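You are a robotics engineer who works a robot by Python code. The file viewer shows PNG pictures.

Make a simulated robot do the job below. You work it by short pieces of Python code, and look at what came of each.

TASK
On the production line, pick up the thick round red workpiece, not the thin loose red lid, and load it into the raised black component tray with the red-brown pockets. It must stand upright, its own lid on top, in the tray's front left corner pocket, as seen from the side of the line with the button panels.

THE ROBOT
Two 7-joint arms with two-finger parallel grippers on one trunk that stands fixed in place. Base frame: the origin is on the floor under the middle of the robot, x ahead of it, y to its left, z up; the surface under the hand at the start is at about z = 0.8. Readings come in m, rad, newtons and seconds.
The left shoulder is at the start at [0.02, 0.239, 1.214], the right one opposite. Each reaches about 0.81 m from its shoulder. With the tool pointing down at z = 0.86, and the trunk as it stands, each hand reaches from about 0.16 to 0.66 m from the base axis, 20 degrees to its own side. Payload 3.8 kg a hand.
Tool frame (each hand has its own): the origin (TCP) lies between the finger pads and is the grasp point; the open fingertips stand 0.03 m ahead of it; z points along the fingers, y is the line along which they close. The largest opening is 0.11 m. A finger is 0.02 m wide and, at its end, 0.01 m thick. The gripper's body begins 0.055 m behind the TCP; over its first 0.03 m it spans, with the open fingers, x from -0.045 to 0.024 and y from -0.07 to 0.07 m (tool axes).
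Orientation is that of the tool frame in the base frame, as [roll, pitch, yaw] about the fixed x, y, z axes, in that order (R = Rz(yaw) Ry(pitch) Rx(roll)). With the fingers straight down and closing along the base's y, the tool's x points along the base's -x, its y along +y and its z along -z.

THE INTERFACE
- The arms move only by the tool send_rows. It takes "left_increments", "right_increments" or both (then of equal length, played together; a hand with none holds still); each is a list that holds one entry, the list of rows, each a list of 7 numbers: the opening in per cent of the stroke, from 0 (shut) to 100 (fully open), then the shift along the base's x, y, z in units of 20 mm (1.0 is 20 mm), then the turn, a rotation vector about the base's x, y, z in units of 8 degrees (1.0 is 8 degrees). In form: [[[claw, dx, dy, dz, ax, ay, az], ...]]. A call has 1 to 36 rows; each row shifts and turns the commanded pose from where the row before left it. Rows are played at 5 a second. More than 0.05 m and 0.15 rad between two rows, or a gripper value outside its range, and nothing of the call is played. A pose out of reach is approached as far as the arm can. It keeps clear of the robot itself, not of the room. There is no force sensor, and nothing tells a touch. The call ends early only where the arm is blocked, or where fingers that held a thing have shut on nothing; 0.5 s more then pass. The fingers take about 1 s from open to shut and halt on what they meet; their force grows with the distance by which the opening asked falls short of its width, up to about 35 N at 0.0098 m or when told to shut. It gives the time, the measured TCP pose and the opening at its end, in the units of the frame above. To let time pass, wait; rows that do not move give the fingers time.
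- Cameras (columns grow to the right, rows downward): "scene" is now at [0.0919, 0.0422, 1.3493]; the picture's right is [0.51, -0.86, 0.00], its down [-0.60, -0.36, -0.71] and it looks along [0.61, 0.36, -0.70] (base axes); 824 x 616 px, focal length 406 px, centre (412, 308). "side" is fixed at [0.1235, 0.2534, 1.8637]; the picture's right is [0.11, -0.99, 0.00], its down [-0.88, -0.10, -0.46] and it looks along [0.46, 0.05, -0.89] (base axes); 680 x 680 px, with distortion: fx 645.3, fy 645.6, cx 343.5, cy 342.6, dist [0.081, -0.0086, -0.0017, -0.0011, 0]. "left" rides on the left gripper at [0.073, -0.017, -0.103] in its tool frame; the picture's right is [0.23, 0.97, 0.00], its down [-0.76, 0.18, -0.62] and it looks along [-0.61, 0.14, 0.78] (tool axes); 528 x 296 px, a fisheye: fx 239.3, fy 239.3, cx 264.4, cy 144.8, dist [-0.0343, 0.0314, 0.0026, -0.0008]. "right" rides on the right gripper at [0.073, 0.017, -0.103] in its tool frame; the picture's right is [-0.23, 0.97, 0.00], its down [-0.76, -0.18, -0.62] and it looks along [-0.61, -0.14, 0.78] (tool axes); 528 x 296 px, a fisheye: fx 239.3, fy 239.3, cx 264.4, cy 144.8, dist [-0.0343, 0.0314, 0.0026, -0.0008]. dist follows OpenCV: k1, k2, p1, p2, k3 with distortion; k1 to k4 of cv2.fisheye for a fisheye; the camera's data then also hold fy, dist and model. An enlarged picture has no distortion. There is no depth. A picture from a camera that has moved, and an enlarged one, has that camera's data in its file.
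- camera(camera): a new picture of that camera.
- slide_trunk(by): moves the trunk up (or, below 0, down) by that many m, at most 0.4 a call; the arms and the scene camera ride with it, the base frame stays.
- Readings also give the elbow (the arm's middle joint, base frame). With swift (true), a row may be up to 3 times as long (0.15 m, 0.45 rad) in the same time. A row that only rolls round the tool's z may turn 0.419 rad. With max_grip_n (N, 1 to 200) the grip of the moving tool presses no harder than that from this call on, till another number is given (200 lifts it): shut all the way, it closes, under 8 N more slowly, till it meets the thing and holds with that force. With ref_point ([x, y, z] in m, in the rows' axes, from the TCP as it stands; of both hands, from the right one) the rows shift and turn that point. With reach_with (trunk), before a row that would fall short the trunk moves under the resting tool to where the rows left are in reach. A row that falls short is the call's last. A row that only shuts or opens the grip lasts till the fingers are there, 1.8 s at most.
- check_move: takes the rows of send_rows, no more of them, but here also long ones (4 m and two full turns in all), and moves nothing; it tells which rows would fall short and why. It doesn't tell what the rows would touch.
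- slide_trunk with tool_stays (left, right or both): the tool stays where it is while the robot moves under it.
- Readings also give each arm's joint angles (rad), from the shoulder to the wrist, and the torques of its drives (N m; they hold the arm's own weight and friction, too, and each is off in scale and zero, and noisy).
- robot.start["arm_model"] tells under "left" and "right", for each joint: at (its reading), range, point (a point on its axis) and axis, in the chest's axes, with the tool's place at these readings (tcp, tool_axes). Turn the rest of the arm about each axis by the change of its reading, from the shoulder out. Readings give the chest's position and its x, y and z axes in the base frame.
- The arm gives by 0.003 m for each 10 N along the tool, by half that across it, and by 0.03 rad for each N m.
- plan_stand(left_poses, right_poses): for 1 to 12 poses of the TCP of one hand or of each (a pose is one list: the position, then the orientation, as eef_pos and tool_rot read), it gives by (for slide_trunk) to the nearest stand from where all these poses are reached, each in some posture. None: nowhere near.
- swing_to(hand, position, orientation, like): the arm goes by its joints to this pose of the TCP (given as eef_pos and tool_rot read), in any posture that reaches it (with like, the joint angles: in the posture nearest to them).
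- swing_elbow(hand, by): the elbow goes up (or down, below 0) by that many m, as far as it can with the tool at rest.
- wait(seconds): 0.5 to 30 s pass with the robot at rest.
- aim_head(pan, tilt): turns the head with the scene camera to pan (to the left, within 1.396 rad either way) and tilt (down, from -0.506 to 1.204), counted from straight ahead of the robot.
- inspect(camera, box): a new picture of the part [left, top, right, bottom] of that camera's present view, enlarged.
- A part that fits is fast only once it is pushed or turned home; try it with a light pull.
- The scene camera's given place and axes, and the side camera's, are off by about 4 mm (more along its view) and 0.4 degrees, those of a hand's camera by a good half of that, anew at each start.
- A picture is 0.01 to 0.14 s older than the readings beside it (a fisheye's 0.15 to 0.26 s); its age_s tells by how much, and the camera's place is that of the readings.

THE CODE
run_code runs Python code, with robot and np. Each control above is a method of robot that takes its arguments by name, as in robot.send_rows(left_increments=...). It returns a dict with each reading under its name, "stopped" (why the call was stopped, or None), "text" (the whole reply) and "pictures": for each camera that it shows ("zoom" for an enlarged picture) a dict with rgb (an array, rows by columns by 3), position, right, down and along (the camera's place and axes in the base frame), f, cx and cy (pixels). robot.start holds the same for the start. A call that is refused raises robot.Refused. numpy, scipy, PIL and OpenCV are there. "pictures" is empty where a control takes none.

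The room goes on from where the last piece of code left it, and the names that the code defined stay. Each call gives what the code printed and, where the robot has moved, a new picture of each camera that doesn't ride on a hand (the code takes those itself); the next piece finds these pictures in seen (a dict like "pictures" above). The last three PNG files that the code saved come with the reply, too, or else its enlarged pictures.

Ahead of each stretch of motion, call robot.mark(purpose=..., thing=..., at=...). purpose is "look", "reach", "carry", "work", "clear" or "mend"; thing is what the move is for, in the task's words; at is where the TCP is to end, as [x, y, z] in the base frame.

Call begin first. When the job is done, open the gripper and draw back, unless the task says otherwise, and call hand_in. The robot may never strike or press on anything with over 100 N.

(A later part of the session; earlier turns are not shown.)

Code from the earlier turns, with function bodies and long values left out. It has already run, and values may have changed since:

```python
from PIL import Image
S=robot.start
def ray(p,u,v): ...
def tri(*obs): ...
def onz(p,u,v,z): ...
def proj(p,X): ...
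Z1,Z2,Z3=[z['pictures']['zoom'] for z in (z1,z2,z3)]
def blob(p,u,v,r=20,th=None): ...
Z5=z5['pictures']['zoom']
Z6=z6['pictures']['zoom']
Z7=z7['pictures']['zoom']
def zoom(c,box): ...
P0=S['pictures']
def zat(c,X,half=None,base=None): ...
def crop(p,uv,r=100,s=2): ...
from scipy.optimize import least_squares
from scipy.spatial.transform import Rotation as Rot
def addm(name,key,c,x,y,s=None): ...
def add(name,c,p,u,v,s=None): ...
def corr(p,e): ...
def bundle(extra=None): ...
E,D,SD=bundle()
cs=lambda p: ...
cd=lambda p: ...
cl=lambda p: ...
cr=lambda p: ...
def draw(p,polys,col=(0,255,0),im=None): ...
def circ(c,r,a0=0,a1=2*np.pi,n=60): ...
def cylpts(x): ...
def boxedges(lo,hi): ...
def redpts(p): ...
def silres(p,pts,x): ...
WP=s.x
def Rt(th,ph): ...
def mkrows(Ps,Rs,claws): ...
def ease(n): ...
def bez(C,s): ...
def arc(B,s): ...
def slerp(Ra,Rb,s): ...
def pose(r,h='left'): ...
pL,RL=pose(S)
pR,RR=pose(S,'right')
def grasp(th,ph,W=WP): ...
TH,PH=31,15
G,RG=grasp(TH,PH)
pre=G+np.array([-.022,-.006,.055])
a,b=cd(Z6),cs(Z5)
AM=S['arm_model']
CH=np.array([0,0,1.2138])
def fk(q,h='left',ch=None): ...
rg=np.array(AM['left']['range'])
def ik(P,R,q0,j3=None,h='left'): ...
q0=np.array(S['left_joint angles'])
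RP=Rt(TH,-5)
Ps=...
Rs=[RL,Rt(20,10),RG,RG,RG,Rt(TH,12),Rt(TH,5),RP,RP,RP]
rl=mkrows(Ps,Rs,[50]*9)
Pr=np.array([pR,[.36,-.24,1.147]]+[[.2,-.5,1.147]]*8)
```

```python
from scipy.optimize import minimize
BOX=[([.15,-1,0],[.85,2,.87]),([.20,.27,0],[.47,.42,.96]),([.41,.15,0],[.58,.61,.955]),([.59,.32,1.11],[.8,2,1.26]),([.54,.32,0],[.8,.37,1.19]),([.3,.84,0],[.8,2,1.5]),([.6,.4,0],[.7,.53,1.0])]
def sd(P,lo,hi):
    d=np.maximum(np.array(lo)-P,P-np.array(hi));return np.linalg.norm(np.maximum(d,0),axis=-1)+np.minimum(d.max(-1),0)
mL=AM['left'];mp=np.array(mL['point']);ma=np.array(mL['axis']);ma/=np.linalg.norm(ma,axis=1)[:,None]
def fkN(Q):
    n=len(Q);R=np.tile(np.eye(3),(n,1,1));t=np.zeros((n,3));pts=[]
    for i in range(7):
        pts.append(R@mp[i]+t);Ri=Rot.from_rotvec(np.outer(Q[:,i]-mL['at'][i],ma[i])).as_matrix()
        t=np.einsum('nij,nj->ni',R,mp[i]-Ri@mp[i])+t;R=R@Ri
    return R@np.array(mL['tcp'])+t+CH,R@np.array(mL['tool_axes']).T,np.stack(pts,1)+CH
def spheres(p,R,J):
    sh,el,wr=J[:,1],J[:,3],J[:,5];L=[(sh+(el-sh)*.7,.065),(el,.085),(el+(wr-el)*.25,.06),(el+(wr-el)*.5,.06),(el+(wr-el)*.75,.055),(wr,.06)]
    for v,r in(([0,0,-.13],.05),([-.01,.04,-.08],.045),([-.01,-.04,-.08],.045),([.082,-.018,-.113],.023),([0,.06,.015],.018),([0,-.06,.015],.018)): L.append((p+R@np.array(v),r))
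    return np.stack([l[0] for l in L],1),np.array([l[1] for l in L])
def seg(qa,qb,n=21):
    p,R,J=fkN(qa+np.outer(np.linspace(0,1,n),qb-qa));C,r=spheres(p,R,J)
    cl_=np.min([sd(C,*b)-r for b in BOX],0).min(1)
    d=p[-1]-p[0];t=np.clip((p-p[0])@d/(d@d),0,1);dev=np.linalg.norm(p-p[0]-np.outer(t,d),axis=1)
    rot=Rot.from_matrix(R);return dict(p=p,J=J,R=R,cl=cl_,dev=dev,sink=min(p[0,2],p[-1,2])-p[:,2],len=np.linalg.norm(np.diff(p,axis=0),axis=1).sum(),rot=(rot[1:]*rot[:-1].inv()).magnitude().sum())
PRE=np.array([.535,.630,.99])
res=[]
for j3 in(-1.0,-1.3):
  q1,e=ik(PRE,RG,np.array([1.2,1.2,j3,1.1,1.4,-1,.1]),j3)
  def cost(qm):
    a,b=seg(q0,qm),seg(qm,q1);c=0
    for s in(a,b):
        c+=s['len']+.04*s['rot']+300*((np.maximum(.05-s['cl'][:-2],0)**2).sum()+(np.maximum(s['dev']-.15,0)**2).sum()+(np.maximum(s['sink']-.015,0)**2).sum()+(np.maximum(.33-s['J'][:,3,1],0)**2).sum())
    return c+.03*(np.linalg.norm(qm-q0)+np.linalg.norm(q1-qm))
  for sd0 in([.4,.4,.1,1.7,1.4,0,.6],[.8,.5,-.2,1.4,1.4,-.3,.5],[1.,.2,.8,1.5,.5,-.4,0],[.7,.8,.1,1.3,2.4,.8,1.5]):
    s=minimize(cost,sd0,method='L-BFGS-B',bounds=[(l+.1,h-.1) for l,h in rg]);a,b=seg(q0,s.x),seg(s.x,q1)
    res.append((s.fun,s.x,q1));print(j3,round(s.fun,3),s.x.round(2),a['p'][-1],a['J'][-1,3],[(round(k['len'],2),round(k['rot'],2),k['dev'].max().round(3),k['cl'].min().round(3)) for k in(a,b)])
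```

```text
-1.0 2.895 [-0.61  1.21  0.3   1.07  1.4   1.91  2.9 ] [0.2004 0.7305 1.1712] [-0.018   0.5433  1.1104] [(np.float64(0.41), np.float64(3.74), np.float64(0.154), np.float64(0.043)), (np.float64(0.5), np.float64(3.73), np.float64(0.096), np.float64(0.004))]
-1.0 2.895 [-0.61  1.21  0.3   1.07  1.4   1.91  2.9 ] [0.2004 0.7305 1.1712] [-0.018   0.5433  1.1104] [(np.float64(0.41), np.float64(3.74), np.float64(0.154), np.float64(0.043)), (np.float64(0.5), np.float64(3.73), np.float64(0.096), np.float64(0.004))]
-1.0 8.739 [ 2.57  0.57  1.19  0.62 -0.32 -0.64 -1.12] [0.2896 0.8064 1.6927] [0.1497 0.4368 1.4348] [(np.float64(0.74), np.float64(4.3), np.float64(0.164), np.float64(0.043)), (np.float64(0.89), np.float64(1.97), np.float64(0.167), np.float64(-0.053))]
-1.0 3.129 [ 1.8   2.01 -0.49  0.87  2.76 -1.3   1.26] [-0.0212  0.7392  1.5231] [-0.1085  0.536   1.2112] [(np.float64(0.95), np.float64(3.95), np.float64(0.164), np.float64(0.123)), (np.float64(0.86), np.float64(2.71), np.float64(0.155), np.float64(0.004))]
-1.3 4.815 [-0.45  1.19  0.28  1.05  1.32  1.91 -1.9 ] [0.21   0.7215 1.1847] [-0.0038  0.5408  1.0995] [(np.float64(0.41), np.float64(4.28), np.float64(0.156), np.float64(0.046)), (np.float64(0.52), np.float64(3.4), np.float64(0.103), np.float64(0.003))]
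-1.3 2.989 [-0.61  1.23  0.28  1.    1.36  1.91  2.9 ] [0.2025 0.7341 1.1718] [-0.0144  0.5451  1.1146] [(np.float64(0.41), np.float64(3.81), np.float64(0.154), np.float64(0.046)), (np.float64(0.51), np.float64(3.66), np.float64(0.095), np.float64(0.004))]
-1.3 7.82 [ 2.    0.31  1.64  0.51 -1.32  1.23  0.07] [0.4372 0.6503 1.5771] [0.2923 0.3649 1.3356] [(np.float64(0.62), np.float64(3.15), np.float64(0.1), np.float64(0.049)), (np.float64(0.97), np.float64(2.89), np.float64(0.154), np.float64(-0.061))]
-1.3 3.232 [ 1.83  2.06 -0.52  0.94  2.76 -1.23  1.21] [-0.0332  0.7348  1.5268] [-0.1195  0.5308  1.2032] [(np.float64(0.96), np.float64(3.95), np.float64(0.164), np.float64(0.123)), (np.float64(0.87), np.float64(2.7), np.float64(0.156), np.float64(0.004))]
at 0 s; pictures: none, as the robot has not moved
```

```python
PRE=np.array([.50,.632,1.055])
res=[]
for j3 in(-1.0,-1.3):
  q1,e=ik(PRE,RG,np.array([1.2,1.2,j3,1.1,1.4,-1,.1]),j3);print(q1,e)
  def cost(qm):
    a,b=seg(q0,qm),seg(qm,q1);c=0
    for s in(a,b):
        c+=s['len']+.12*s['rot']+100*((np.maximum(.04-s['cl'],0)**2).sum()+(np.maximum(s['dev']-.165,0)**2).sum()+(np.maximum(s['sink']-.015,0)**2).sum()+(np.maximum(.33-s['J'][:,3,1],0)**2).sum())
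    return c+.03*(np.linalg.norm(qm-q0)+np.linalg.norm(q1-qm))
  for sd0 in([.4,.4,.1,1.7,1.4,0,.6],[.8,.5,-.2,1.4,1.4,-.3,.5],[1.,.2,.8,1.5,.5,-.4,0],[.7,.8,.1,1.3,2.4,.8,1.5],[1.1,.6,0,1.2,1.4,0,.5],[.5,.6,.6,1.3,-.5,-1.5,-1],[0,1.,.5,1.,1.4,.3,1.]):
    s=minimize(cost,sd0,method='L-BFGS-B',bounds=[(l+.1,h-.1) for l,h in rg]);a,b=seg(q0,s.x),seg(s.x,q1)
    res.append((s.fun,s.x,q1));print(j3,round(s.fun,3),s.x.round(2),a['p'][-1],a['J'][-1,3],a['R'][-1][:,2],np.array([(k['len'],k['rot'],k['dev'].max(),k['cl'].min(),k['p'][:,2].max()) for k in(a,b)]).round(3).tolist())
```

```text
[ 1.1381  1.3464 -1.      1.2794  1.3481 -1.1505  0.1746] 3.7107430157503286e-07
-1.0 2.008 [-0.9   1.26  0.33  1.1   1.48  1.91  1.79] [0.1967 0.7347 1.1482] [-0.0326  0.5489  1.1367] [0.3161 0.0322 0.9482] [[0.448, 3.525, 0.169, 0.039, 1.25], [0.47, 2.804, 0.085, 0.023, 1.148]]
-1.0 2.367 [ 1.32  1.4   0.39  0.45  2.76 -1.35  0.64] [0.1359 0.805  1.5031] [0.0684 0.5586 1.2299] [ 0.1919 -0.1939  0.9621] [[0.695, 3.424, 0.172, 0.065, 1.537], [0.693, 2.896, 0.146, 0.03, 1.506]]
-1.0 3.421 [ 2.28  0.42  0.59  0.2   0.99  1.25 -0.85] [0.3741 0.7064 1.5892] [0.2235 0.3845 1.4192] [-0.1825  0.9768 -0.1119] [[0.567, 3.225, 0.073, 0.03, 1.589], [0.85, 3.547, 0.169, -0.027, 1.632]]
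-1.0 2.366 [ 1.35  1.41  0.35  0.46  2.76 -1.34  0.64] [0.1371 0.8043 1.5081] [0.0666 0.5587 1.2318] [ 0.2108 -0.1927  0.9584] [[0.699, 3.429, 0.172, 0.066, 1.544], [0.694, 2.883, 0.145, 0.03, 1.51]]
-1.0 2.366 [ 1.35  1.41  0.35  0.46  2.76 -1.33  0.64] [0.1371 0.8045 1.5085] [0.0666 0.5587 1.2318] [ 0.2108 -0.1908  0.9587] [[0.699, 3.427, 0.172, 0.066, 1.544], [0.695, 2.884, 0.145, 0.03, 1.511]]
-1.0 2.606 [ 2.26  0.9   1.13  0.67  0.7  -1.05 -1.34] [0.2132 0.8622 1.5816] [0.1505 0.5076 1.3385] [0.3827 0.3525 0.854 ] [[0.679, 4.094, 0.175, 0.039, 1.582], [0.772, 2.22, 0.174, 0.015, 1.586]]
-1.0 2.008 [-0.9   1.26  0.33  1.09  1.49  1.91  1.79] [0.1969 0.735  1.1481] [-0.0323  0.5489  1.1367] [0.3157 0.0337 0.9483] [[0.448, 3.524, 0.169, 0.039, 1.25], [0.47, 2.806, 0.086, 0.023, 1.148]]
[ 1.3675  1.3682 -1.3     1.2794  1.4156 -1.0943  0.1866] 3.044440362970518e-07
-1.3 2.457 [ 1.05  2.21 -1.34  1.73  1.89  1.91  0.41] [0.1031 0.6716 1.431 ] [-0.1225  0.5155  1.3032] [-0.1138 -0.0034  0.9935] [[0.84, 3.488, 0.17, 0.123, 1.553], [0.641, 2.75, 0.133, 0.03, 1.431]]
-1.3 2.383 [ 1.36  1.45  0.26  0.44  2.76 -1.39  0.65] [0.1406 0.7973 1.5041] [0.057  0.5598 1.2353] [ 0.2896 -0.2387  0.9269] [[0.72, 3.505, 0.172, 0.065, 1.553], [0.681, 2.805, 0.139, 0.03, 1.505]]
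-1.3 2.649 [ 2.27  1.02  0.89  0.47  0.96 -0.97 -1.82] [0.2086 0.8683 1.5884] [0.1228 0.5255 1.3239] [0.3794 0.3236 0.8668] [[0.692, 4.434, 0.173, 0.039, 1.588], [0.774, 2.194, 0.173, 0.016, 1.59]]
-1.3 2.382 [ 1.38  1.44  0.25  0.44  2.76 -1.39  0.64] [0.1412 0.7979 1.5046] [0.0583 0.5596 1.2355] [ 0.2825 -0.2346  0.9301] [[0.72, 3.499, 0.172, 0.064, 1.554], [0.683, 2.81, 0.14, 0.03, 1.505]]
-1.3 2.383 [ 1.35  1.44  0.29  0.44  2.76 -1.39  0.63] [0.1418 0.7995 1.5016] [0.0593 0.5596 1.2341] [ 0.2779 -0.2292  0.9329] [[0.714, 3.493, 0.172, 0.062, 1.548], [0.681, 2.815, 0.141, 0.029, 1.503]]
-1.3 6.357 [ 0.74  2.47  0.03  1.56 -2.76  1.91 -1.41] [-0.0366  0.6121  1.6643] [-0.1288  0.44    1.4193] [-0.5545  0.8249  0.1099] [[1.184, 6.051, 0.219, 0.123, 1.664], [1.032, 6.506, 0.213, 0.008, 1.664]]
-1.3 2.056 [-0.89  1.29  0.28  1.06  1.54  1.91  1.85] [0.2014 0.7423 1.1469] [-0.0249  0.551   1.1406] [0.3343 0.0494 0.9412] [[0.448, 3.535, 0.17, 0.039, 1.251], [0.474, 2.819, 0.086, 0.021, 1.147]]
at 0 s; pictures: none, as the robot has not moved
```

```python
import time
rng=np.random.default_rng(0)
q1,e=ik(PRE,RG,np.array([1.2,1.2,-1,1.1,1.4,-1,.1]),-1.0)
def pen(s): return 100*((np.maximum(.03-s['cl'],0)**2).sum()+(np.maximum(s['dev']-.165,0)**2).sum()+(np.maximum(s['sink']-.02,0)**2).sum()+(np.maximum(.30-s['J'][:,3,1],0)**2).sum())
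def costn(x):
    Q=[q0,*x.reshape(-1,7),q1];c=0
    for qa,qb in zip(Q,Q[1:]):
        s=seg(qa,qb,11);c+=s['len']+.12*s['rot']+2*pen(s)+.03*np.linalg.norm(qb-qa)
    return c
def show(x):
    Q=[q0,*x.reshape(-1,7),q1]
    for qa,qb in zip(Q,Q[1:]):
        k=seg(qa,qb);print('   ',qb.round(2),k['p'][-1].round(3),'elb',k['J'][-1,3].round(2),'z',k['R'][-1][:,2].round(2),np.round([k['len'],k['rot'],k['dev'].max(),k['cl'].min(),k['sink'].max(),k['p'][:,2].max()],3))
t0=time.time();R2s=[]
for i in range(8):
    x0=np.array([.3,.7,.1,1.5,1.4,.3,.6])+rng.normal(0,.4,7)
    s=minimize(costn,x0,method='L-BFGS-B',bounds=[(l+.1,h-.1) for l,h in rg],options=dict(maxiter=60));R2s.append((s.fun,s.x))
for c,x in sorted(R2s,key=lambda r:r[0])[:4]: print(round(c,3));show(x)
R3=[]
for i in range(2):
    x0=np.array([.8,.4,.75,1.7,1.4,.8,.8,.4,.9,-.4,1.6,1.4,-.5,.4])+rng.normal(0,.15*i,14)
    s=minimize(costn,x0,method='L-BFGS-B',bounds=[(l+.1,h-.1) for l,h in rg]*2,options=dict(maxiter=80));R3.append((s.fun,s.x));print(round(s.fun,3));show(s.x)
print(time.time()-t0)
```

```text
1.892
    [-0.94  1.23  0.36  1.34  1.8   1.91  1.17] [0.189 0.741 1.134] elb [-0.04  0.55  1.13] z [0.12 0.37 0.92] [0.449 3.203 0.167 0.028 0.001 1.244]
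    [ 1.14  1.35 -1.    1.28  1.35 -1.15  0.17] [0.5   0.632 1.055] elb [0.11 0.55 1.19] z [ 0.5   0.13 -0.86] [0.482 2.745 0.061 0.018 0.022 1.134]
2.241
    [ 0.89  1.23  0.9   0.51  2.73 -1.36  0.63] [0.177 0.821 1.417] elb [0.1  0.55 1.17] z [ 0.15 -0.1   0.98] [0.612 3.331 0.175 0.034 0.    1.429]
    [ 1.14  1.35 -1.    1.28  1.35 -1.15  0.17] [0.5   0.632 1.055] elb [0.11 0.55 1.19] z [ 0.5   0.13 -0.86] [0.645 2.981 0.163 0.016 0.    1.435]
2.27
    [ 0.9   1.23  1.11  0.39  2.62 -1.54  0.51] [0.146 0.824 1.376] elb [0.09 0.55 1.17] z [ 0.05 -0.12  0.99] [0.6   3.356 0.175 0.044 0.    1.389]
    [ 1.14  1.35 -1.    1.28  1.35 -1.15  0.17] [0.5   0.632 1.055] elb [0.11 0.55 1.19] z [ 0.5   0.13 -0.86] [0.649 3.005 0.168 0.016 0.    1.411]
2.385
    [ 0.95  2.1  -1.28  1.57  1.92  1.91  0.56] [0.135 0.7   1.423] elb [-0.09  0.53  1.3 ] z [-0.08 -0.01  1.  ] [0.794 3.442 0.17  0.123 0.    1.539]
    [ 1.14  1.35 -1.    1.28  1.35 -1.15  0.17] [0.5   0.632 1.055] elb [0.11 0.55 1.19] z [ 0.5   0.13 -0.86] [0.627 2.733 0.14  0.02  0.    1.423]
1.673
    [1.11 0.3  0.54 1.26 1.55 1.32 0.96] [0.41  0.696 1.247] elb [0.3  0.35 1.1 ] z [-0.33  0.93 -0.16] [0.347 1.692 0.081 0.029 0.    1.25 ]
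    [ 0.23  1.47 -0.09  1.07  2.39 -0.5   0.15] [0.49  0.74  1.172] elb [0.06 0.56 1.19] z [ 0.98  0.08 -0.19] [0.283 2.859 0.11  0.026 0.    1.298]
    [ 1.14  1.35 -1.    1.28  1.35 -1.15  0.17] [0.5   0.632 1.055] elb [0.11 0.55 1.19] z [ 0.5   0.13 -0.86] [0.166 1.327 0.012 0.033 0.001 1.172]
1.674
    [1.2  0.15 0.81 1.26 1.23 1.04 0.99] [0.415 0.7   1.248] elb [0.32 0.31 1.12] z [-0.31  0.95 -0.08] [0.334 1.785 0.067 0.029 0.    1.248]
    [ 0.34  1.35  0.12  0.99  2.12 -0.85  0.05] [0.476 0.729 1.183] elb [0.07 0.55 1.16] z [ 0.97 -0.08 -0.22] [0.292 2.923 0.118 0.025 0.    1.308]
    [ 1.14  1.35 -1.    1.28  1.35 -1.15  0.17] [0.5   0.632 1.055] elb [0.11 0.55 1.19] z [ 0.5   0.13 -0.86] [0.171 1.161 0.021 0.03  0.    1.183]
12.178469181060791
at 0 s; pictures: none, as the robot has not moved
```

```python
PK=np.array([.5994,.1195,.9012+WP[4],WP[3],WP[4]])
Pr=np.array([pR,[.40,-.12,1.147]]+[[.38,-.2,1.147]]*9)
rr=mkrows(Pr,[RR]*11,[100]*10)
for ph in(-35,-50,-60,-70,-80,-90):
    GP,RP=grasp(TH,ph,PK)
    Ps=np.array([pL,[.40,.645,1.06],pre,G,G+[-.01,0,.06],[.51,.52,1.03],[.485,.37,1.02],[.485,.27,1.02],[.53,.16,1.02],GP+[0,0,.04],GP])
    Rs=[RL,Rt(20,10),RG,RG,RG,Rt(TH,-10),Rt(TH,ph*.8),RP,RP,RP,RP]
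    print(ph,GP,GP-RP.apply([0,0,.19]),robot.check_move(left_increments=[mkrows(Ps,Rs,[50]*10)],right_increments=[rr])['text'])
a,b=cd(Z7),cs(Z5)
print('post top near R',tri((a,237,191),(b,714,301)),tri((a,196,187),(b,680,294)))
print('frame post top',tri((cd(P0['side']),397,137),(cs(P0['scene']),526,68)))
```

```text
-35 [0.5898 0.1262 0.9406] [0.5096 0.1824 1.1034] left hand would fall short: row 8, 9, 10 (row 8: the arm would meet the robot's body; short by 0.111 m and 0.0 rad; another posture of the arm reaches the last pose; with reach_with the robot looks for a place from which the rows are in reach)
-50 [0.5919 0.1285 0.9406] [0.529  0.2035 1.1034] left hand would fall short: row 8, 9, 10 (row 8: the arm would meet the robot's body; short by 0.072 m and 0.0 rad; another posture of the arm reaches the last pose; with reach_with the robot looks for a place from which the rows are in reach)
-60 [0.5935 0.1297 0.9406] [0.5446 0.2144 1.1034] left hand would fall short: row 8, 9, 10 (row 8: the arm would meet the robot's body; short by 0.051 m and 0.0 rad; another posture of the arm reaches the last pose; with reach_with the robot looks for a place from which the rows are in reach)
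-70 [0.5954 0.1305 0.9406] [0.5619 0.2225 1.1034] left hand would fall short: row 8 (row 8: the arm would meet the robot's body; short by 0.026 m and 0.0 rad; another posture of the arm reaches the last pose; with reach_with the robot looks for a place from which the rows are in reach)
-80 [0.5974 0.1311 0.9406] [0.5804 0.2274 1.1034] every row is in reach
-90 [0.5994 0.1312 0.9406] [0.5994 0.2291 1.1034] every row is in reach
post top near R (array([0.6042, 0.3177, 1.1135]), [0.0001, 0.0001]) (array([0.6036, 0.3419, 1.1135]), [0.001, 0.001])
frame post top (array([0.821 , 0.2568, 1.1627]), [0.001, 0.001])
at 0 s; pictures: scene, side
```

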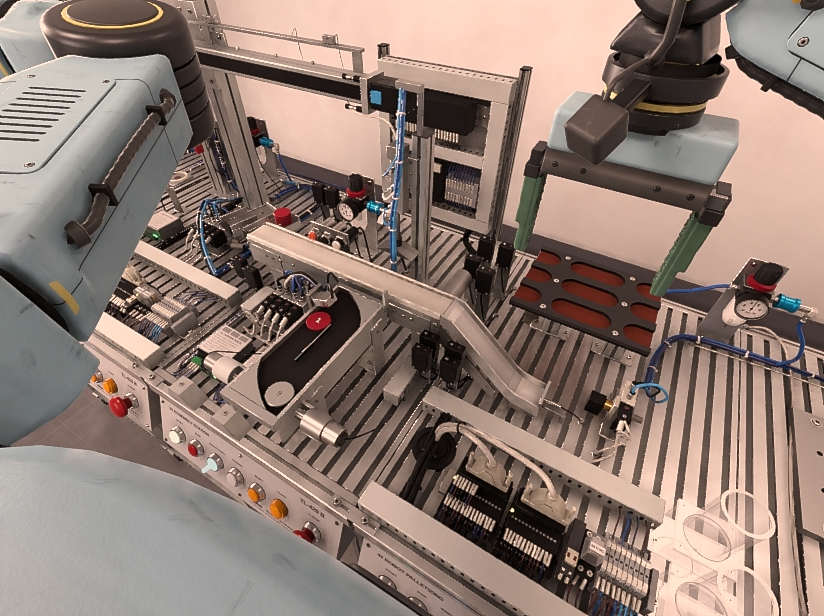

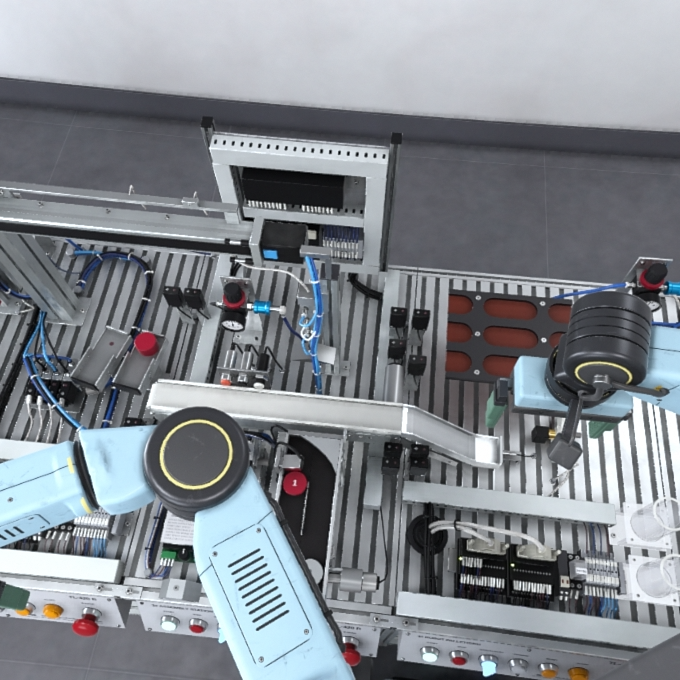

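```python
import re
def chk(Ps,Rs):
    n=len(Ps)-1;Pr=np.array([pR,[.40,-.12,1.147]]+[[.38,-.2,1.147]]*(n-1))
    t=robot.check_move(left_increments=[mkrows(np.array(Ps),Rs,[50]*n)],right_increments=[mkrows(Pr,[RR]*(n+1),[100]*n)])['text'];return t[:150]
for up in(0,.1,.18,.24):
  for ph in(-30,-45,-60,-72):
    GP,RP=grasp(TH,ph,PK);d=np.array([0,0,up])
    Rs=[RL,Rt(20,10),RG,RG,RG,Rt(TH,-10),Rt(TH,ph*.8),RP,RP,RP,RP]
    W=[[.41,.52,1.17],[.44,.40,1.17],[.45,.30,1.17],[.475,.245,1.165]]
    Ps=[pL,[.40,.645,1.06],pre,G,G+[-.01,0,.02]]+[np.array(w)+r.apply([0,0,.19])-d for w,r in zip(W,Rs[5:9])]+[GP+[0,0,.04]-d,GP-d]
    print(up,ph,chk(Ps,Rs))
W1=zat('side',[.419,.05,1.33],half=110)
W2=zoom('scene',[540,0,824,212])
```

```text
0 -30 left hand would fall short: row 8, 9, 10 (row 8: the arm would meet the robot's body; short by 0.057 m and 0.0 rad; another posture of the arm reaches
0 -45 left hand would fall short: row 8, 9, 10 (row 8: the arm would meet the robot's body; short by 0.052 m and 0.0 rad; another posture of the arm reaches
0 -60 left hand would fall short: row 8, 9, 10 (row 8: the arm would meet the robot's body; short by 0.062 m and 0.0 rad; another posture of the arm reaches
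0 -72 left hand would fall short: row 8, 9 (row 8: the arm would meet the robot's body; short by 0.053 m and 0.0 rad; another posture of the arm reaches the
0.1 -30 left hand would fall short: row 8, 9, 10 (row 8: joint 2, 3 at its end (1 is at the shoulder); short by 0.027 m and 0.0 rad; another posture of the ar
0.1 -45 left hand would fall short: row 8, 9, 10 (row 8: joint 2, 3 at its end (1 is at the shoulder); short by 0.028 m and 0.0 rad; another posture of the ar
0.1 -60 left hand would fall short: row 8, 9 (row 8: joint 2, 3 at its end (1 is at the shoulder); short by 0.027 m and 0.0 rad; another posture of the arm re
0.1 -72 left hand would fall short: row 8 (row 8: joint 2, 3 at its end (1 is at the shoulder); short by 0.029 m and 0.0 rad; another posture of the arm reach
0.18 -30 left hand would fall short: row 9, 10 (row 9: joint 2, 3 at its end (1 is at the shoulder); short by 0.069 m and 0.0 rad; another posture of the arm r
0.18 -45 every row is in reach
0.18 -60 every row is in reach
0.18 -72 every row is in reach
0.24 -30 every row is in reach
0.24 -45 every row is in reach
0.24 -60 left hand would fall short: row 10 (row 10: the arm is stretched; short by 0.01 m and 0.0 rad; the last pose is in reach with the trunk moved by -0.15
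0.24 -72 left hand would fall short: row 9, 10 (row 9: the arm is stretched; short by 0.005 m and 0.0 rad; the last pose is in reach with the trunk moved by -0
at 0 s; pictures: scene, side, 091_zoom.png, 092_zoom.png
```

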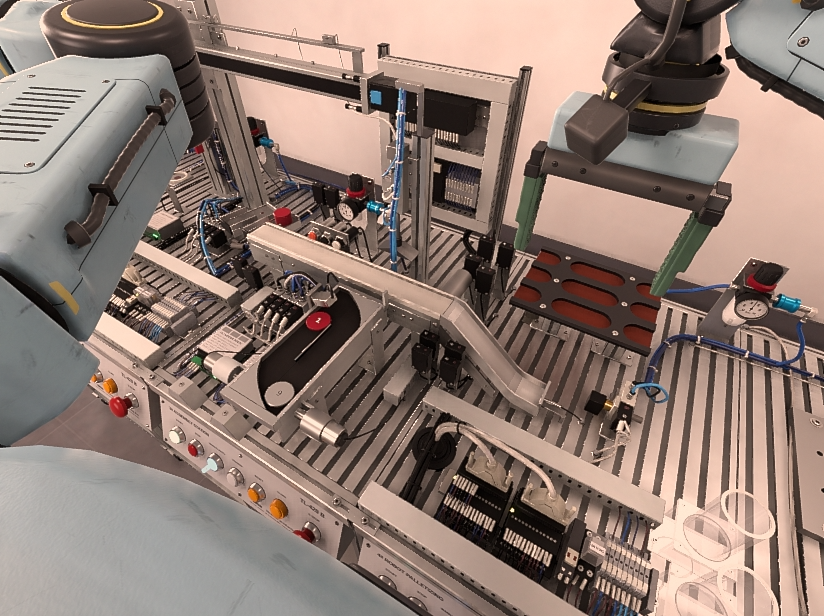

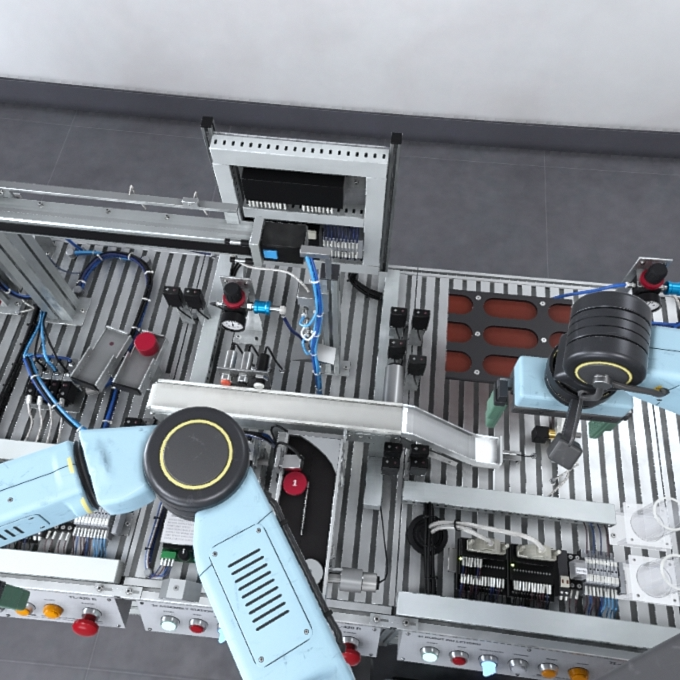

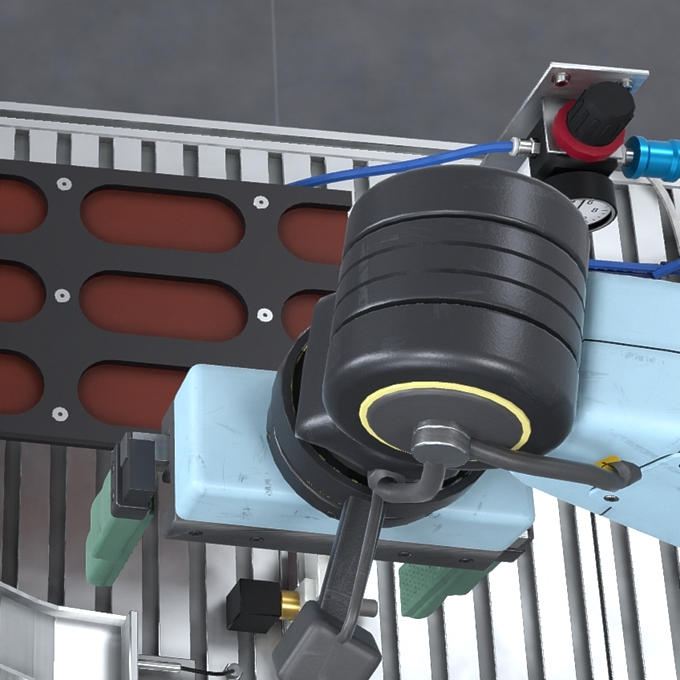

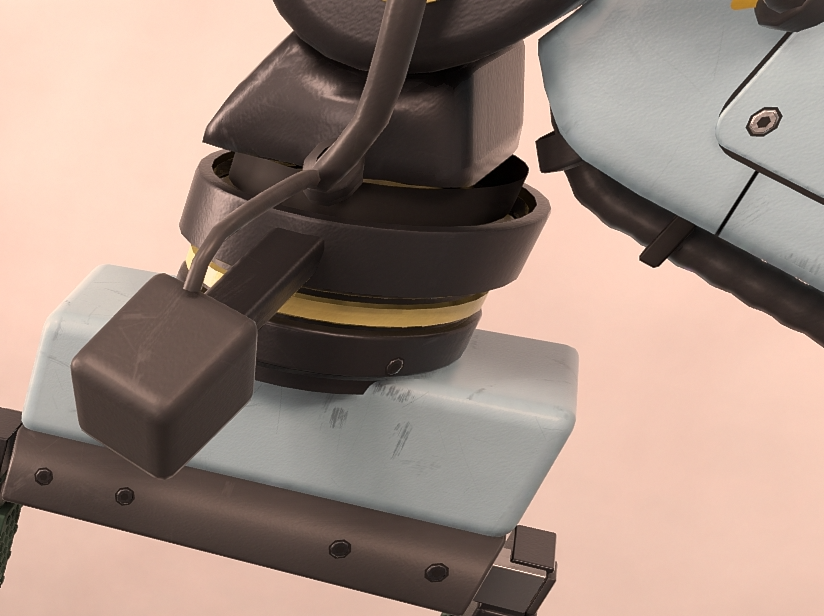

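```python
G,RG=grasp(TH,PH);pre=G+np.array([-.02,-.005,.052])
n=16;s=ease(n)
Ps=bez([pL,[.36,.655,1.085],[.515,.625,1.06],pre],s);Rs=slerp(RL,RG,s)
print(Ps[8:])
rows=mkrows(Ps,Rs,np.maximum(50,np.linspace(96,35,n)))
c=robot.check_move(left_increments=[rows]);print(c['text'])
assert 'every row' in c['text']
robot.mark(purpose='reach',thing='thick round red workpiece',at=G.tolist())
r=robot.send_rows(left_increments=[rows]);print(r['text'])
cmdP,cmdR=Ps[-1],Rs[-1]
LA=robot.camera(camera='left')['pictures']['left']
LZ=zat('left',WP[:3]-[0,0,.01],half=70,base={'left':LA})
print({k:v for k,v in LA.items() if k!='rgb'})
wpc=lambda W:[circ(W[:3],W[3]),circ(W[:3]-[0,0,W[4]],W[3])]
Image.fromarray(LA['rgb']).resize((1056,592),Image.LANCZOS).save('la.png')
Image.fromarray(draw(cl(LZ),wpc(WP))).resize((1056,1056),Image.LANCZOS).save('lz.png')
```

```text
[[0.3797 0.6511 1.0703]
 [0.42   0.6449 1.0606]
 [0.4578 0.6396 1.0477]
 [0.491  0.6357 1.0315]
 [0.5175 0.6336 1.0129]
 [0.5362 0.6333 0.9938]
 [0.5473 0.634  0.9774]
 [0.5528 0.6349 0.9665]
 [0.5544 0.6353 0.9627]]
every row is in reach
t: 3.5
left_eef_pos: [0.5564, 0.6315, 0.9616]
left_tool_rot: [-3.14, 0.538, -2.88]
left_finger_gap: 0.0571
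left_joint angles: [1.492, 0.255, 1.785, 0.925, 1.998, 1.077, 2.051]
left_joint torques: [13.55, 0.89, -4.7, -0.11, 0.29, -0.16, -0.18]
left_elbow: [0.3216, 0.3473, 1.1838]
right_eef_pos: [0.419, 0.0502, 1.1474]
right_tool_rot: [3.141, -0.002, -3.141]
right_finger_gap: 0.1099
right_joint angles: [1.676, 0.052, -1.309, 1.428, -1.503, 1.848, -1.742]
right_joint torques: [15.28, 0.71, 7.74, 0.22, 0.0, 0.1, 0.08]
right_elbow: [0.3411, -0.2285, 1.2541]
left joints allow a turn about the tool's z of: [5.411, -0.873]
trunk travel left (down, up): [-0.31, 0.26]
chest position: [-0.001, -0.0006, 1.2138]
chest axes: [[1.0, 0.0, 0.0], [0.0, 1.0, 0.0], [0.0, 0.0, 1.0]]
head pan, tilt: [0.538, 0.78]
{'position': array([0.4476, 0.5861, 1.0156]), 'right': array([-0.4383,  0.891 , -0.1179]), 'down': array([0.2765, 0.2585, 0.9257]), 'along': array([ 0.8552,  0.3731, -0.3596]), 'f': 239.3, 'cx': 264.4, 'cy': 144.8, 'fy': 239.3, 'dist': array([-0.0343,  0.0314,  0.0026, -0.0008]), 'model': 'fisheye', 'age_s': 0.167}
at 4 s; pictures: scene, side, la.png, lz.png
```

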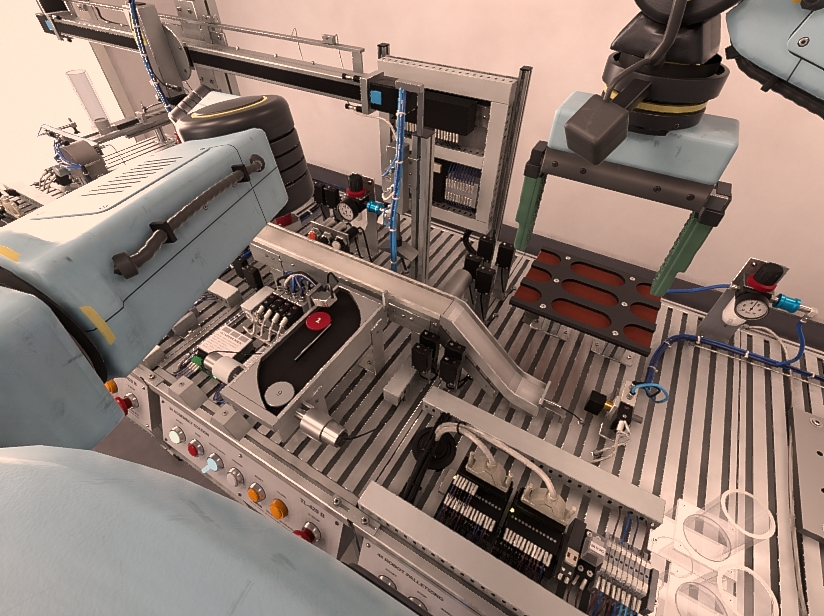

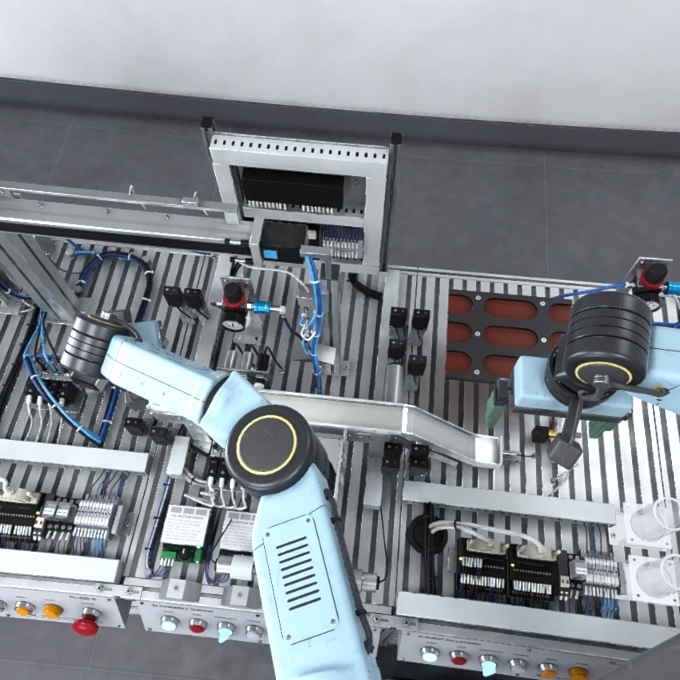

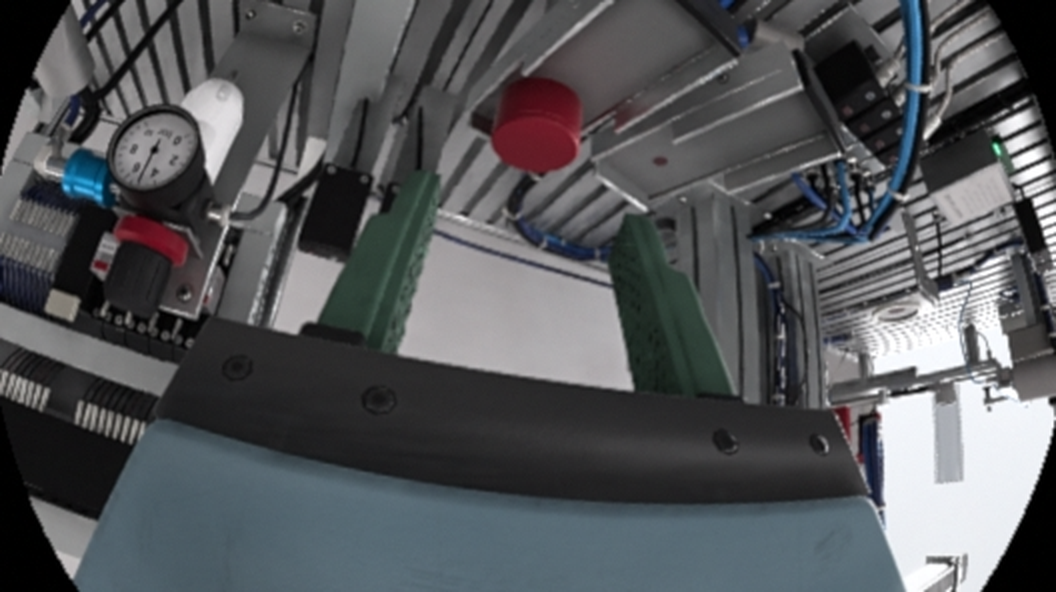

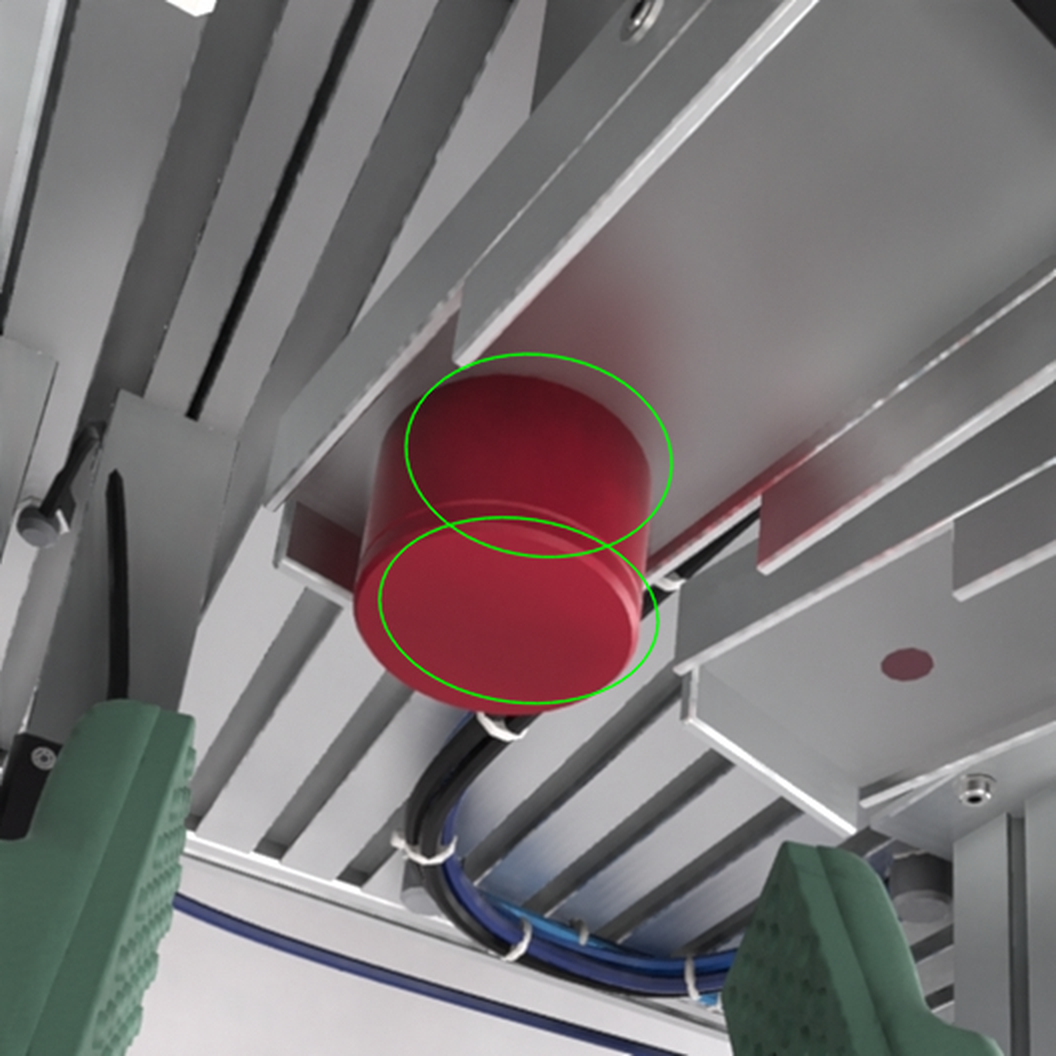

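```python
rc=robot.camera(camera='left');print(rc['text'],rc.keys());LA=rc['pictures']['left'];print({k:v for k,v in LA.items() if k!='rgb'})
def axes(p): return np.stack([p['right'],p['down'],p['along']],1)
camT=RL.inv().apply(P0['left']['position']-pL);camRt=RL.inv()*Rot.from_matrix(axes(P0['left']))
print(camT,camRt.as_matrix().T)
def toolfrom(p):
    R=Rot.from_matrix(axes(p))*camRt.inv();return p['position']-R.apply(camT),R
t,R=toolfrom(LA);print(t,R.as_euler('xyz'),'cmd',cmdP,cmdR.as_euler('xyz'), fk(np.array(r['left_joint angles']))[0])
LZ=zat('left',WP[:3]-[0,0,.01],half=70,base={'left':LA})
gap=.055
fing=[np.array([[.009,sg*gap/2,0],[.009,sg*gap/2,.03],[-.009,sg*gap/2,.03],[-.009,sg*gap/2,0]]) for sg in(1,-1)]
im=draw(cl(LZ),wpc(WP)+[R.apply(f)+t for f in fing]+[circ(D['spot'],.0037)])
Image.fromarray(im).resize((1056,1056),Image.LANCZOS).save('lz.png')
```

```text
taken dict_keys(['stopped', 'text', 'taken', 'pictures'])
{'position': array([0.4476, 0.5861, 1.0156]), 'right': array([-0.4383,  0.891 , -0.1179]), 'down': array([0.2765, 0.2585, 0.9257]), 'along': array([ 0.8552,  0.3731, -0.3596]), 'f': 239.3, 'cx': 264.4, 'cy': 144.8, 'fy': 239.3, 'dist': array([-0.0343,  0.0314,  0.0026, -0.0008]), 'model': 'fisheye', 'age_s': 0.167}
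[ 0.0755 -0.0167 -0.1044] [[ 0.2281  0.9736 -0.0016]
 [-0.7621  0.1776 -0.6227]
 [-0.606   0.1432  0.7825]]
[0.5579 0.6324 0.9649] [-3.1393  0.5402 -2.8824] cmd [0.5544 0.6353 0.9627] [-3.1416  0.5411 -2.8798] [0.5553 0.632  0.9626]
at 4 s; pictures: lz.png
```

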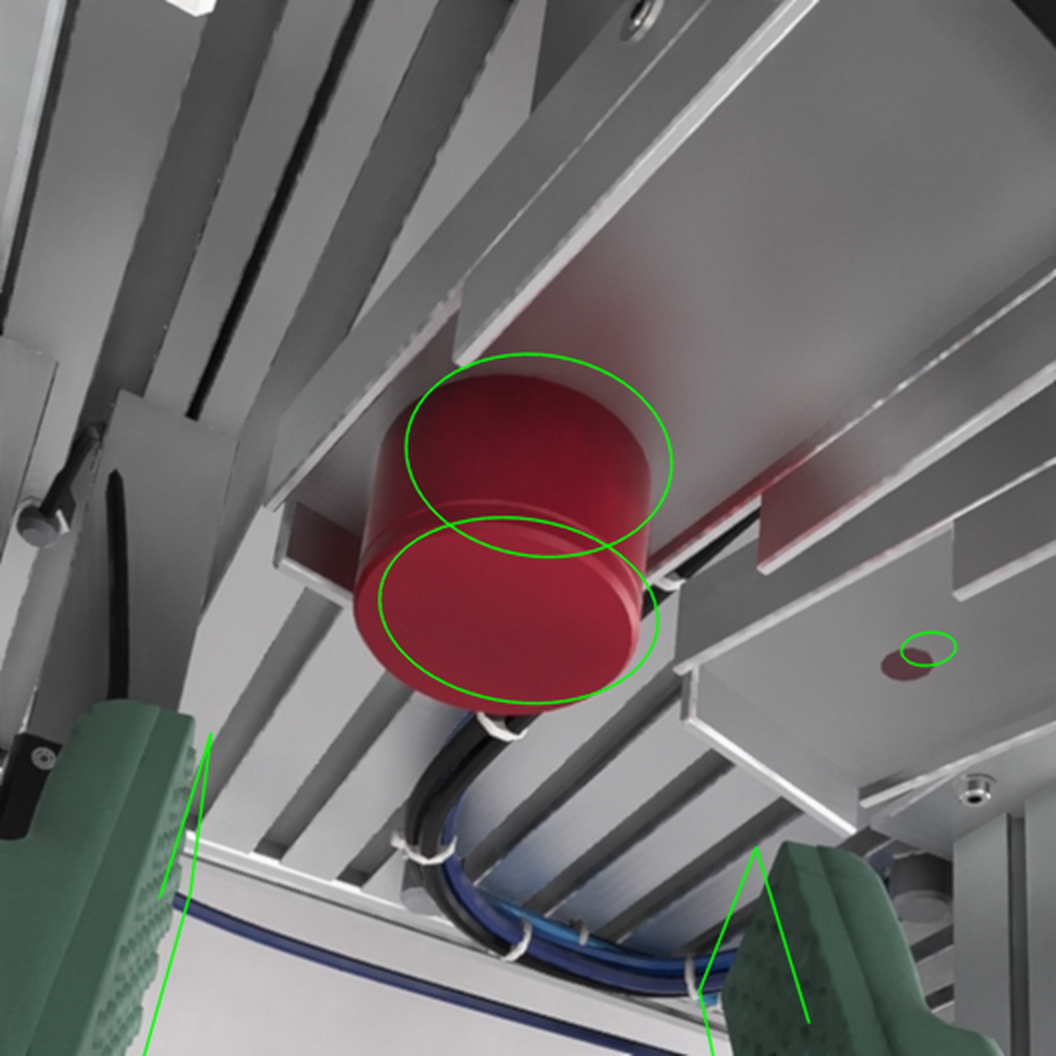

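```python
a,b=cd(Z1),cs(Z2)
pairs={'spot':((135,270),(300,305),(907,664)),'oc end L':((108,159),(326,235),(855,835)),'oc end R':((232,203),(386,274),(686,718)),'oc rwall far':((148,340),(266,319),(958,597)),'lwall far':((237,318),(334,324),(762,571)),'rwall far':((389,360),(417,376),(460,361)),'end R':((453,219),(531,324),(280,563))}
X3=np.array([tri((a,*p),(b,*q))[0] for p,q,_ in pairs.values()]);uv=(np.array([v[2] for v in pairs.values()])-.5)/2
pts=redpts(LZ)[::4]
def f(e):
    p=corr(LZ,e);return np.r_[(proj(p,X3)-uv).ravel()/2,silres(p,pts,WP)/6,(e-E['left'])/[.003,.003,.003,.004,.004,.004]]
s=least_squares(f,E['left'],x_scale=.001);print(s.x,E['left'],s.fun[:14]*2)
pA=corr(LZ,s.x);pB=cl(LZ)
Wc=axes(pA).T@(WP[:3]-pA['position']);Wb=axes(pB)@Wc+pB['position'];print('rel PnP',Wb-t)
s2=least_squares(lambda x:silres(pB,pts,np.r_[x[:3],WP[3],x[3]]),np.r_[WP[:3],WP[4]],loss='cauchy',x_scale=.001);print('rel sil',s2.x[:3]-t,s2.x[3],s2.cost)
print('rel reading',WP[:3]-np.array(r['left_eef_pos']))
for u,v in((193,714),(783,843),(722,990)):
    o,d=ray(pB,(u-.5)/2,(v-.5)/2);o=R.inv().apply(o-t);d=R.inv().apply(d);print('tip',o+d*(.03-o[2])/d[2],o)
```

```text
[ 0.0023 -0.0023  0.0008  0.0016 -0.002  -0.0001] [-0.0006 -0.0012  0.0019 -0.0002 -0.0004  0.0024] [ 0.8117 -0.5991 -2.4745 -3.1483 -1.8692  3.3115 -1.4827 -1.1794 -1.3827
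 -0.7226  0.0456  0.007  -2.5783  0.8902]
rel PnP [ 0.0304  0.0095 -0.068 ]
rel sil [ 0.0361  0.0118 -0.0721] 0.02686552491953752 50.46991055939313
rel reading [ 0.0294  0.0118 -0.066 ]
tip [ 0.0106 -0.0294  0.03  ] [ 0.0751 -0.0172 -0.1021]
tip [0.0101 0.03   0.03  ] [ 0.0751 -0.0172 -0.1021]
tip [-0.0084  0.0299  0.03  ] [ 0.0751 -0.0172 -0.1021]
at 4 s; pictures: none, as the robot has not moved
```

```python
PH=12
G,RG=grasp(TH,PH);G=G+.0012*np.array([np.cos(np.radians(PH)),np.sin(np.radians(PH)),0])
mv=np.array([.0303,.0100,-.0675])-(WP[:3]-G);print(mv)
def go(C,Rb,n,claw,**kw):
    global cmdP,cmdR,r
    s=ease(n);Ps=bez([cmdP]+list(C),s);Rs=slerp(cmdR,Rb,s)
    rows=mkrows(Ps,Rs,[claw]*n if np.isscalar(claw) else claw)
    c=robot.check_move(left_increments=[rows]);assert 'every row' in c['text'],c['text']
    r=robot.send_rows(left_increments=[rows],**kw);cmdP,cmdR=Ps[-1],Rs[-1];rep()
def rep(): print('stopped',r['stopped'],'cmd',cmdP,{k:v for k,v in r.items() if k.startswith('left_') or k in('t','chest position')})
robot.mark(purpose='reach',thing='thick round red workpiece',at=G.tolist())
go([cmdP+mv*[.75,.85,.5],cmdP+mv],RG,7,50)
LB=robot.camera(camera='left')['pictures']['left'];t,R=toolfrom(LB);print(t)
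LZ2=zat('left',WP[:3]-[0,0,.01],half=85,base={'left':LB})
want=np.r_[t+(WP[:3]-G),WP[3:]]
Image.fromarray(draw(cl(LZ2),wpc(want))).resize((1056,1056),Image.LANCZOS).save('lz.png')
```

```text
[ 0.02    0.0078 -0.0524]
stopped None cmd [0.5744 0.6431 0.9103] {'t': 5.2, 'left_eef_pos': [0.5751, 0.6413, 0.9102], 'left_tool_rot': [3.137, 0.54, -2.931], 'left_finger_gap': 0.0571, 'left_joint angles': [1.353, 0.419, 1.815, 0.548, 1.993, 0.965, 2.175], 'left_joint torques': [13.15, 2.1, -2.5, 0.08, 0.24, -0.22, -0.16], 'left_elbow': [0.2936, 0.3952, 1.1461], 'chest position': [-0.001, -0.0006, 1.2138]}
[0.5758 0.6428 0.9114]
at 5 s; pictures: scene, side, lz.png
```

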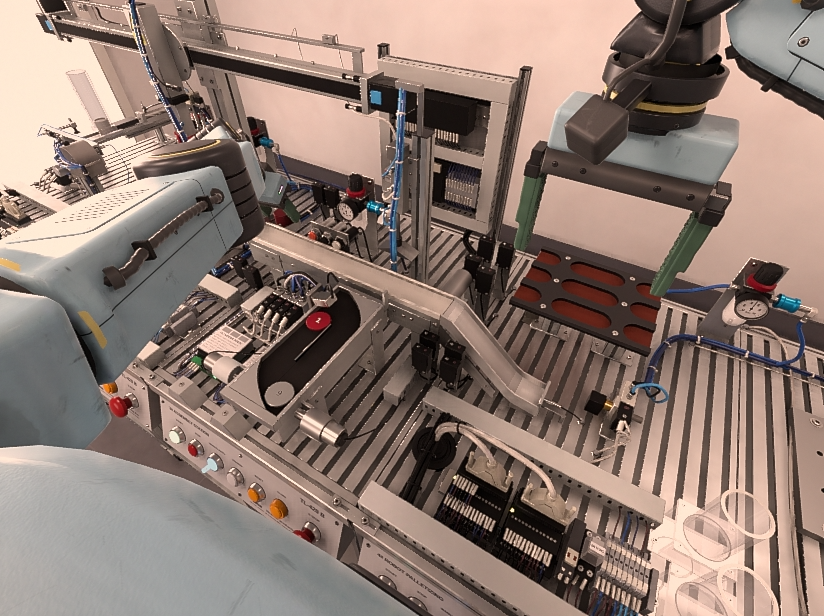

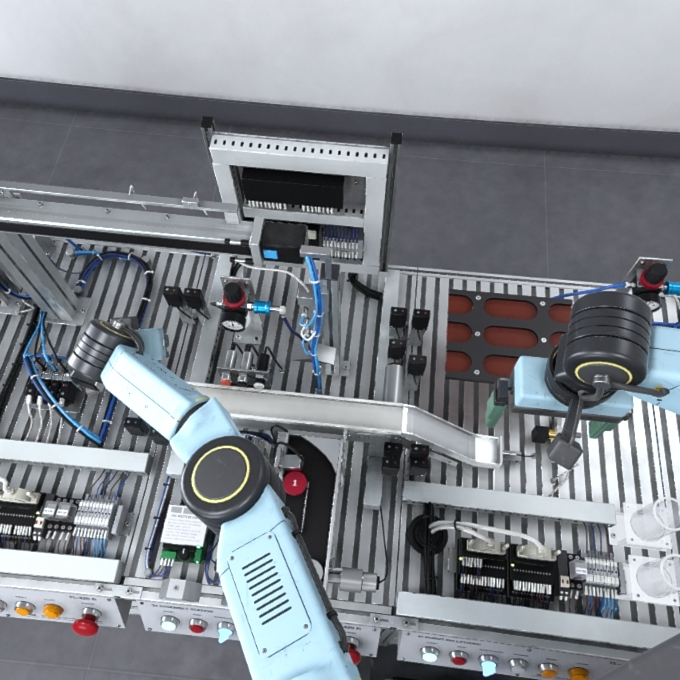

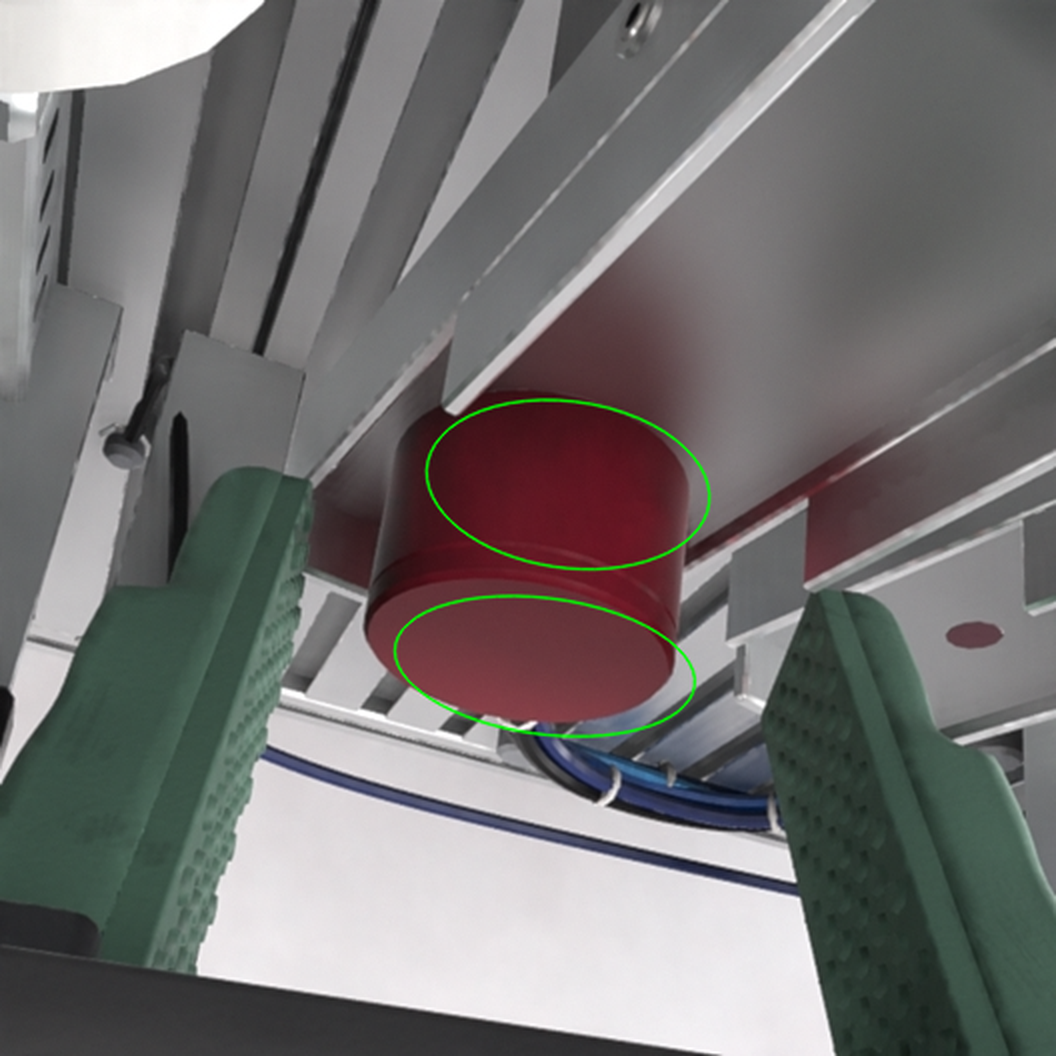

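```python
idx=[0,2,3,4,5];uv=(np.array([(975,635),(738,698),(1028,612),(808,588),(450,412)])-.5)/2
def f(e):
    p=corr(LZ2,e);return np.r_[(proj(p,X3[idx])-uv).ravel()/2,(proj(p,circ(WP[:3],WP[3]))[:-1].min(0)/2+proj(p,circ(WP[:3],WP[3])).max(0)/2-[259.7,324.7])/1.,(e-E['left'])/[.003,.003,.003,.004,.004,.004]]
s=least_squares(f,E['left'],x_scale=.001);print(s.x,s.fun[:12])
pA=corr(LZ2,s.x);pB=cl(LZ2)
Wc=axes(pA).T@(WP[:3]-pA['position']);Wb=axes(pB)@Wc+pB['position'];print('rel PnP',Wb-t,'want',WP[:3]-G, 'err fwd,lat,up',Rot.from_euler('z',-PH,degrees=True).apply(Wb-t-(WP[:3]-G)))
Q=zoom('scene',[215,165,345,262]);tp,Rp=pose(r)
fing=[np.array([[.0095,y,0],[.0095,y,.03],[-.0095,y,.03],[-.0095,y,0]]) for y in(-.03,-.034)]
pp=cs(Q);pp['rgb']=draw(pp,wpc(WP)+[Rp.apply(f)+tp for f in fing]);Image.fromarray(crop(pp,(450,300),150,3)[0]).save('sc.png')
```

```text
[ 0.0008 -0.0012  0.0019 -0.0023 -0.0015  0.0008] [-0.1102 -0.3619 -0.7321  1.188  -0.4159 -1.3012 -0.3522 -0.0865  0.5168
 -1.4429  0.4542  1.2415]
rel PnP [ 0.0104 -0.0007 -0.0159] want [ 0.0103  0.0022 -0.0151] err fwd,lat,up [-0.0006 -0.0029 -0.0008]
at 5 s; pictures: sc.png
```

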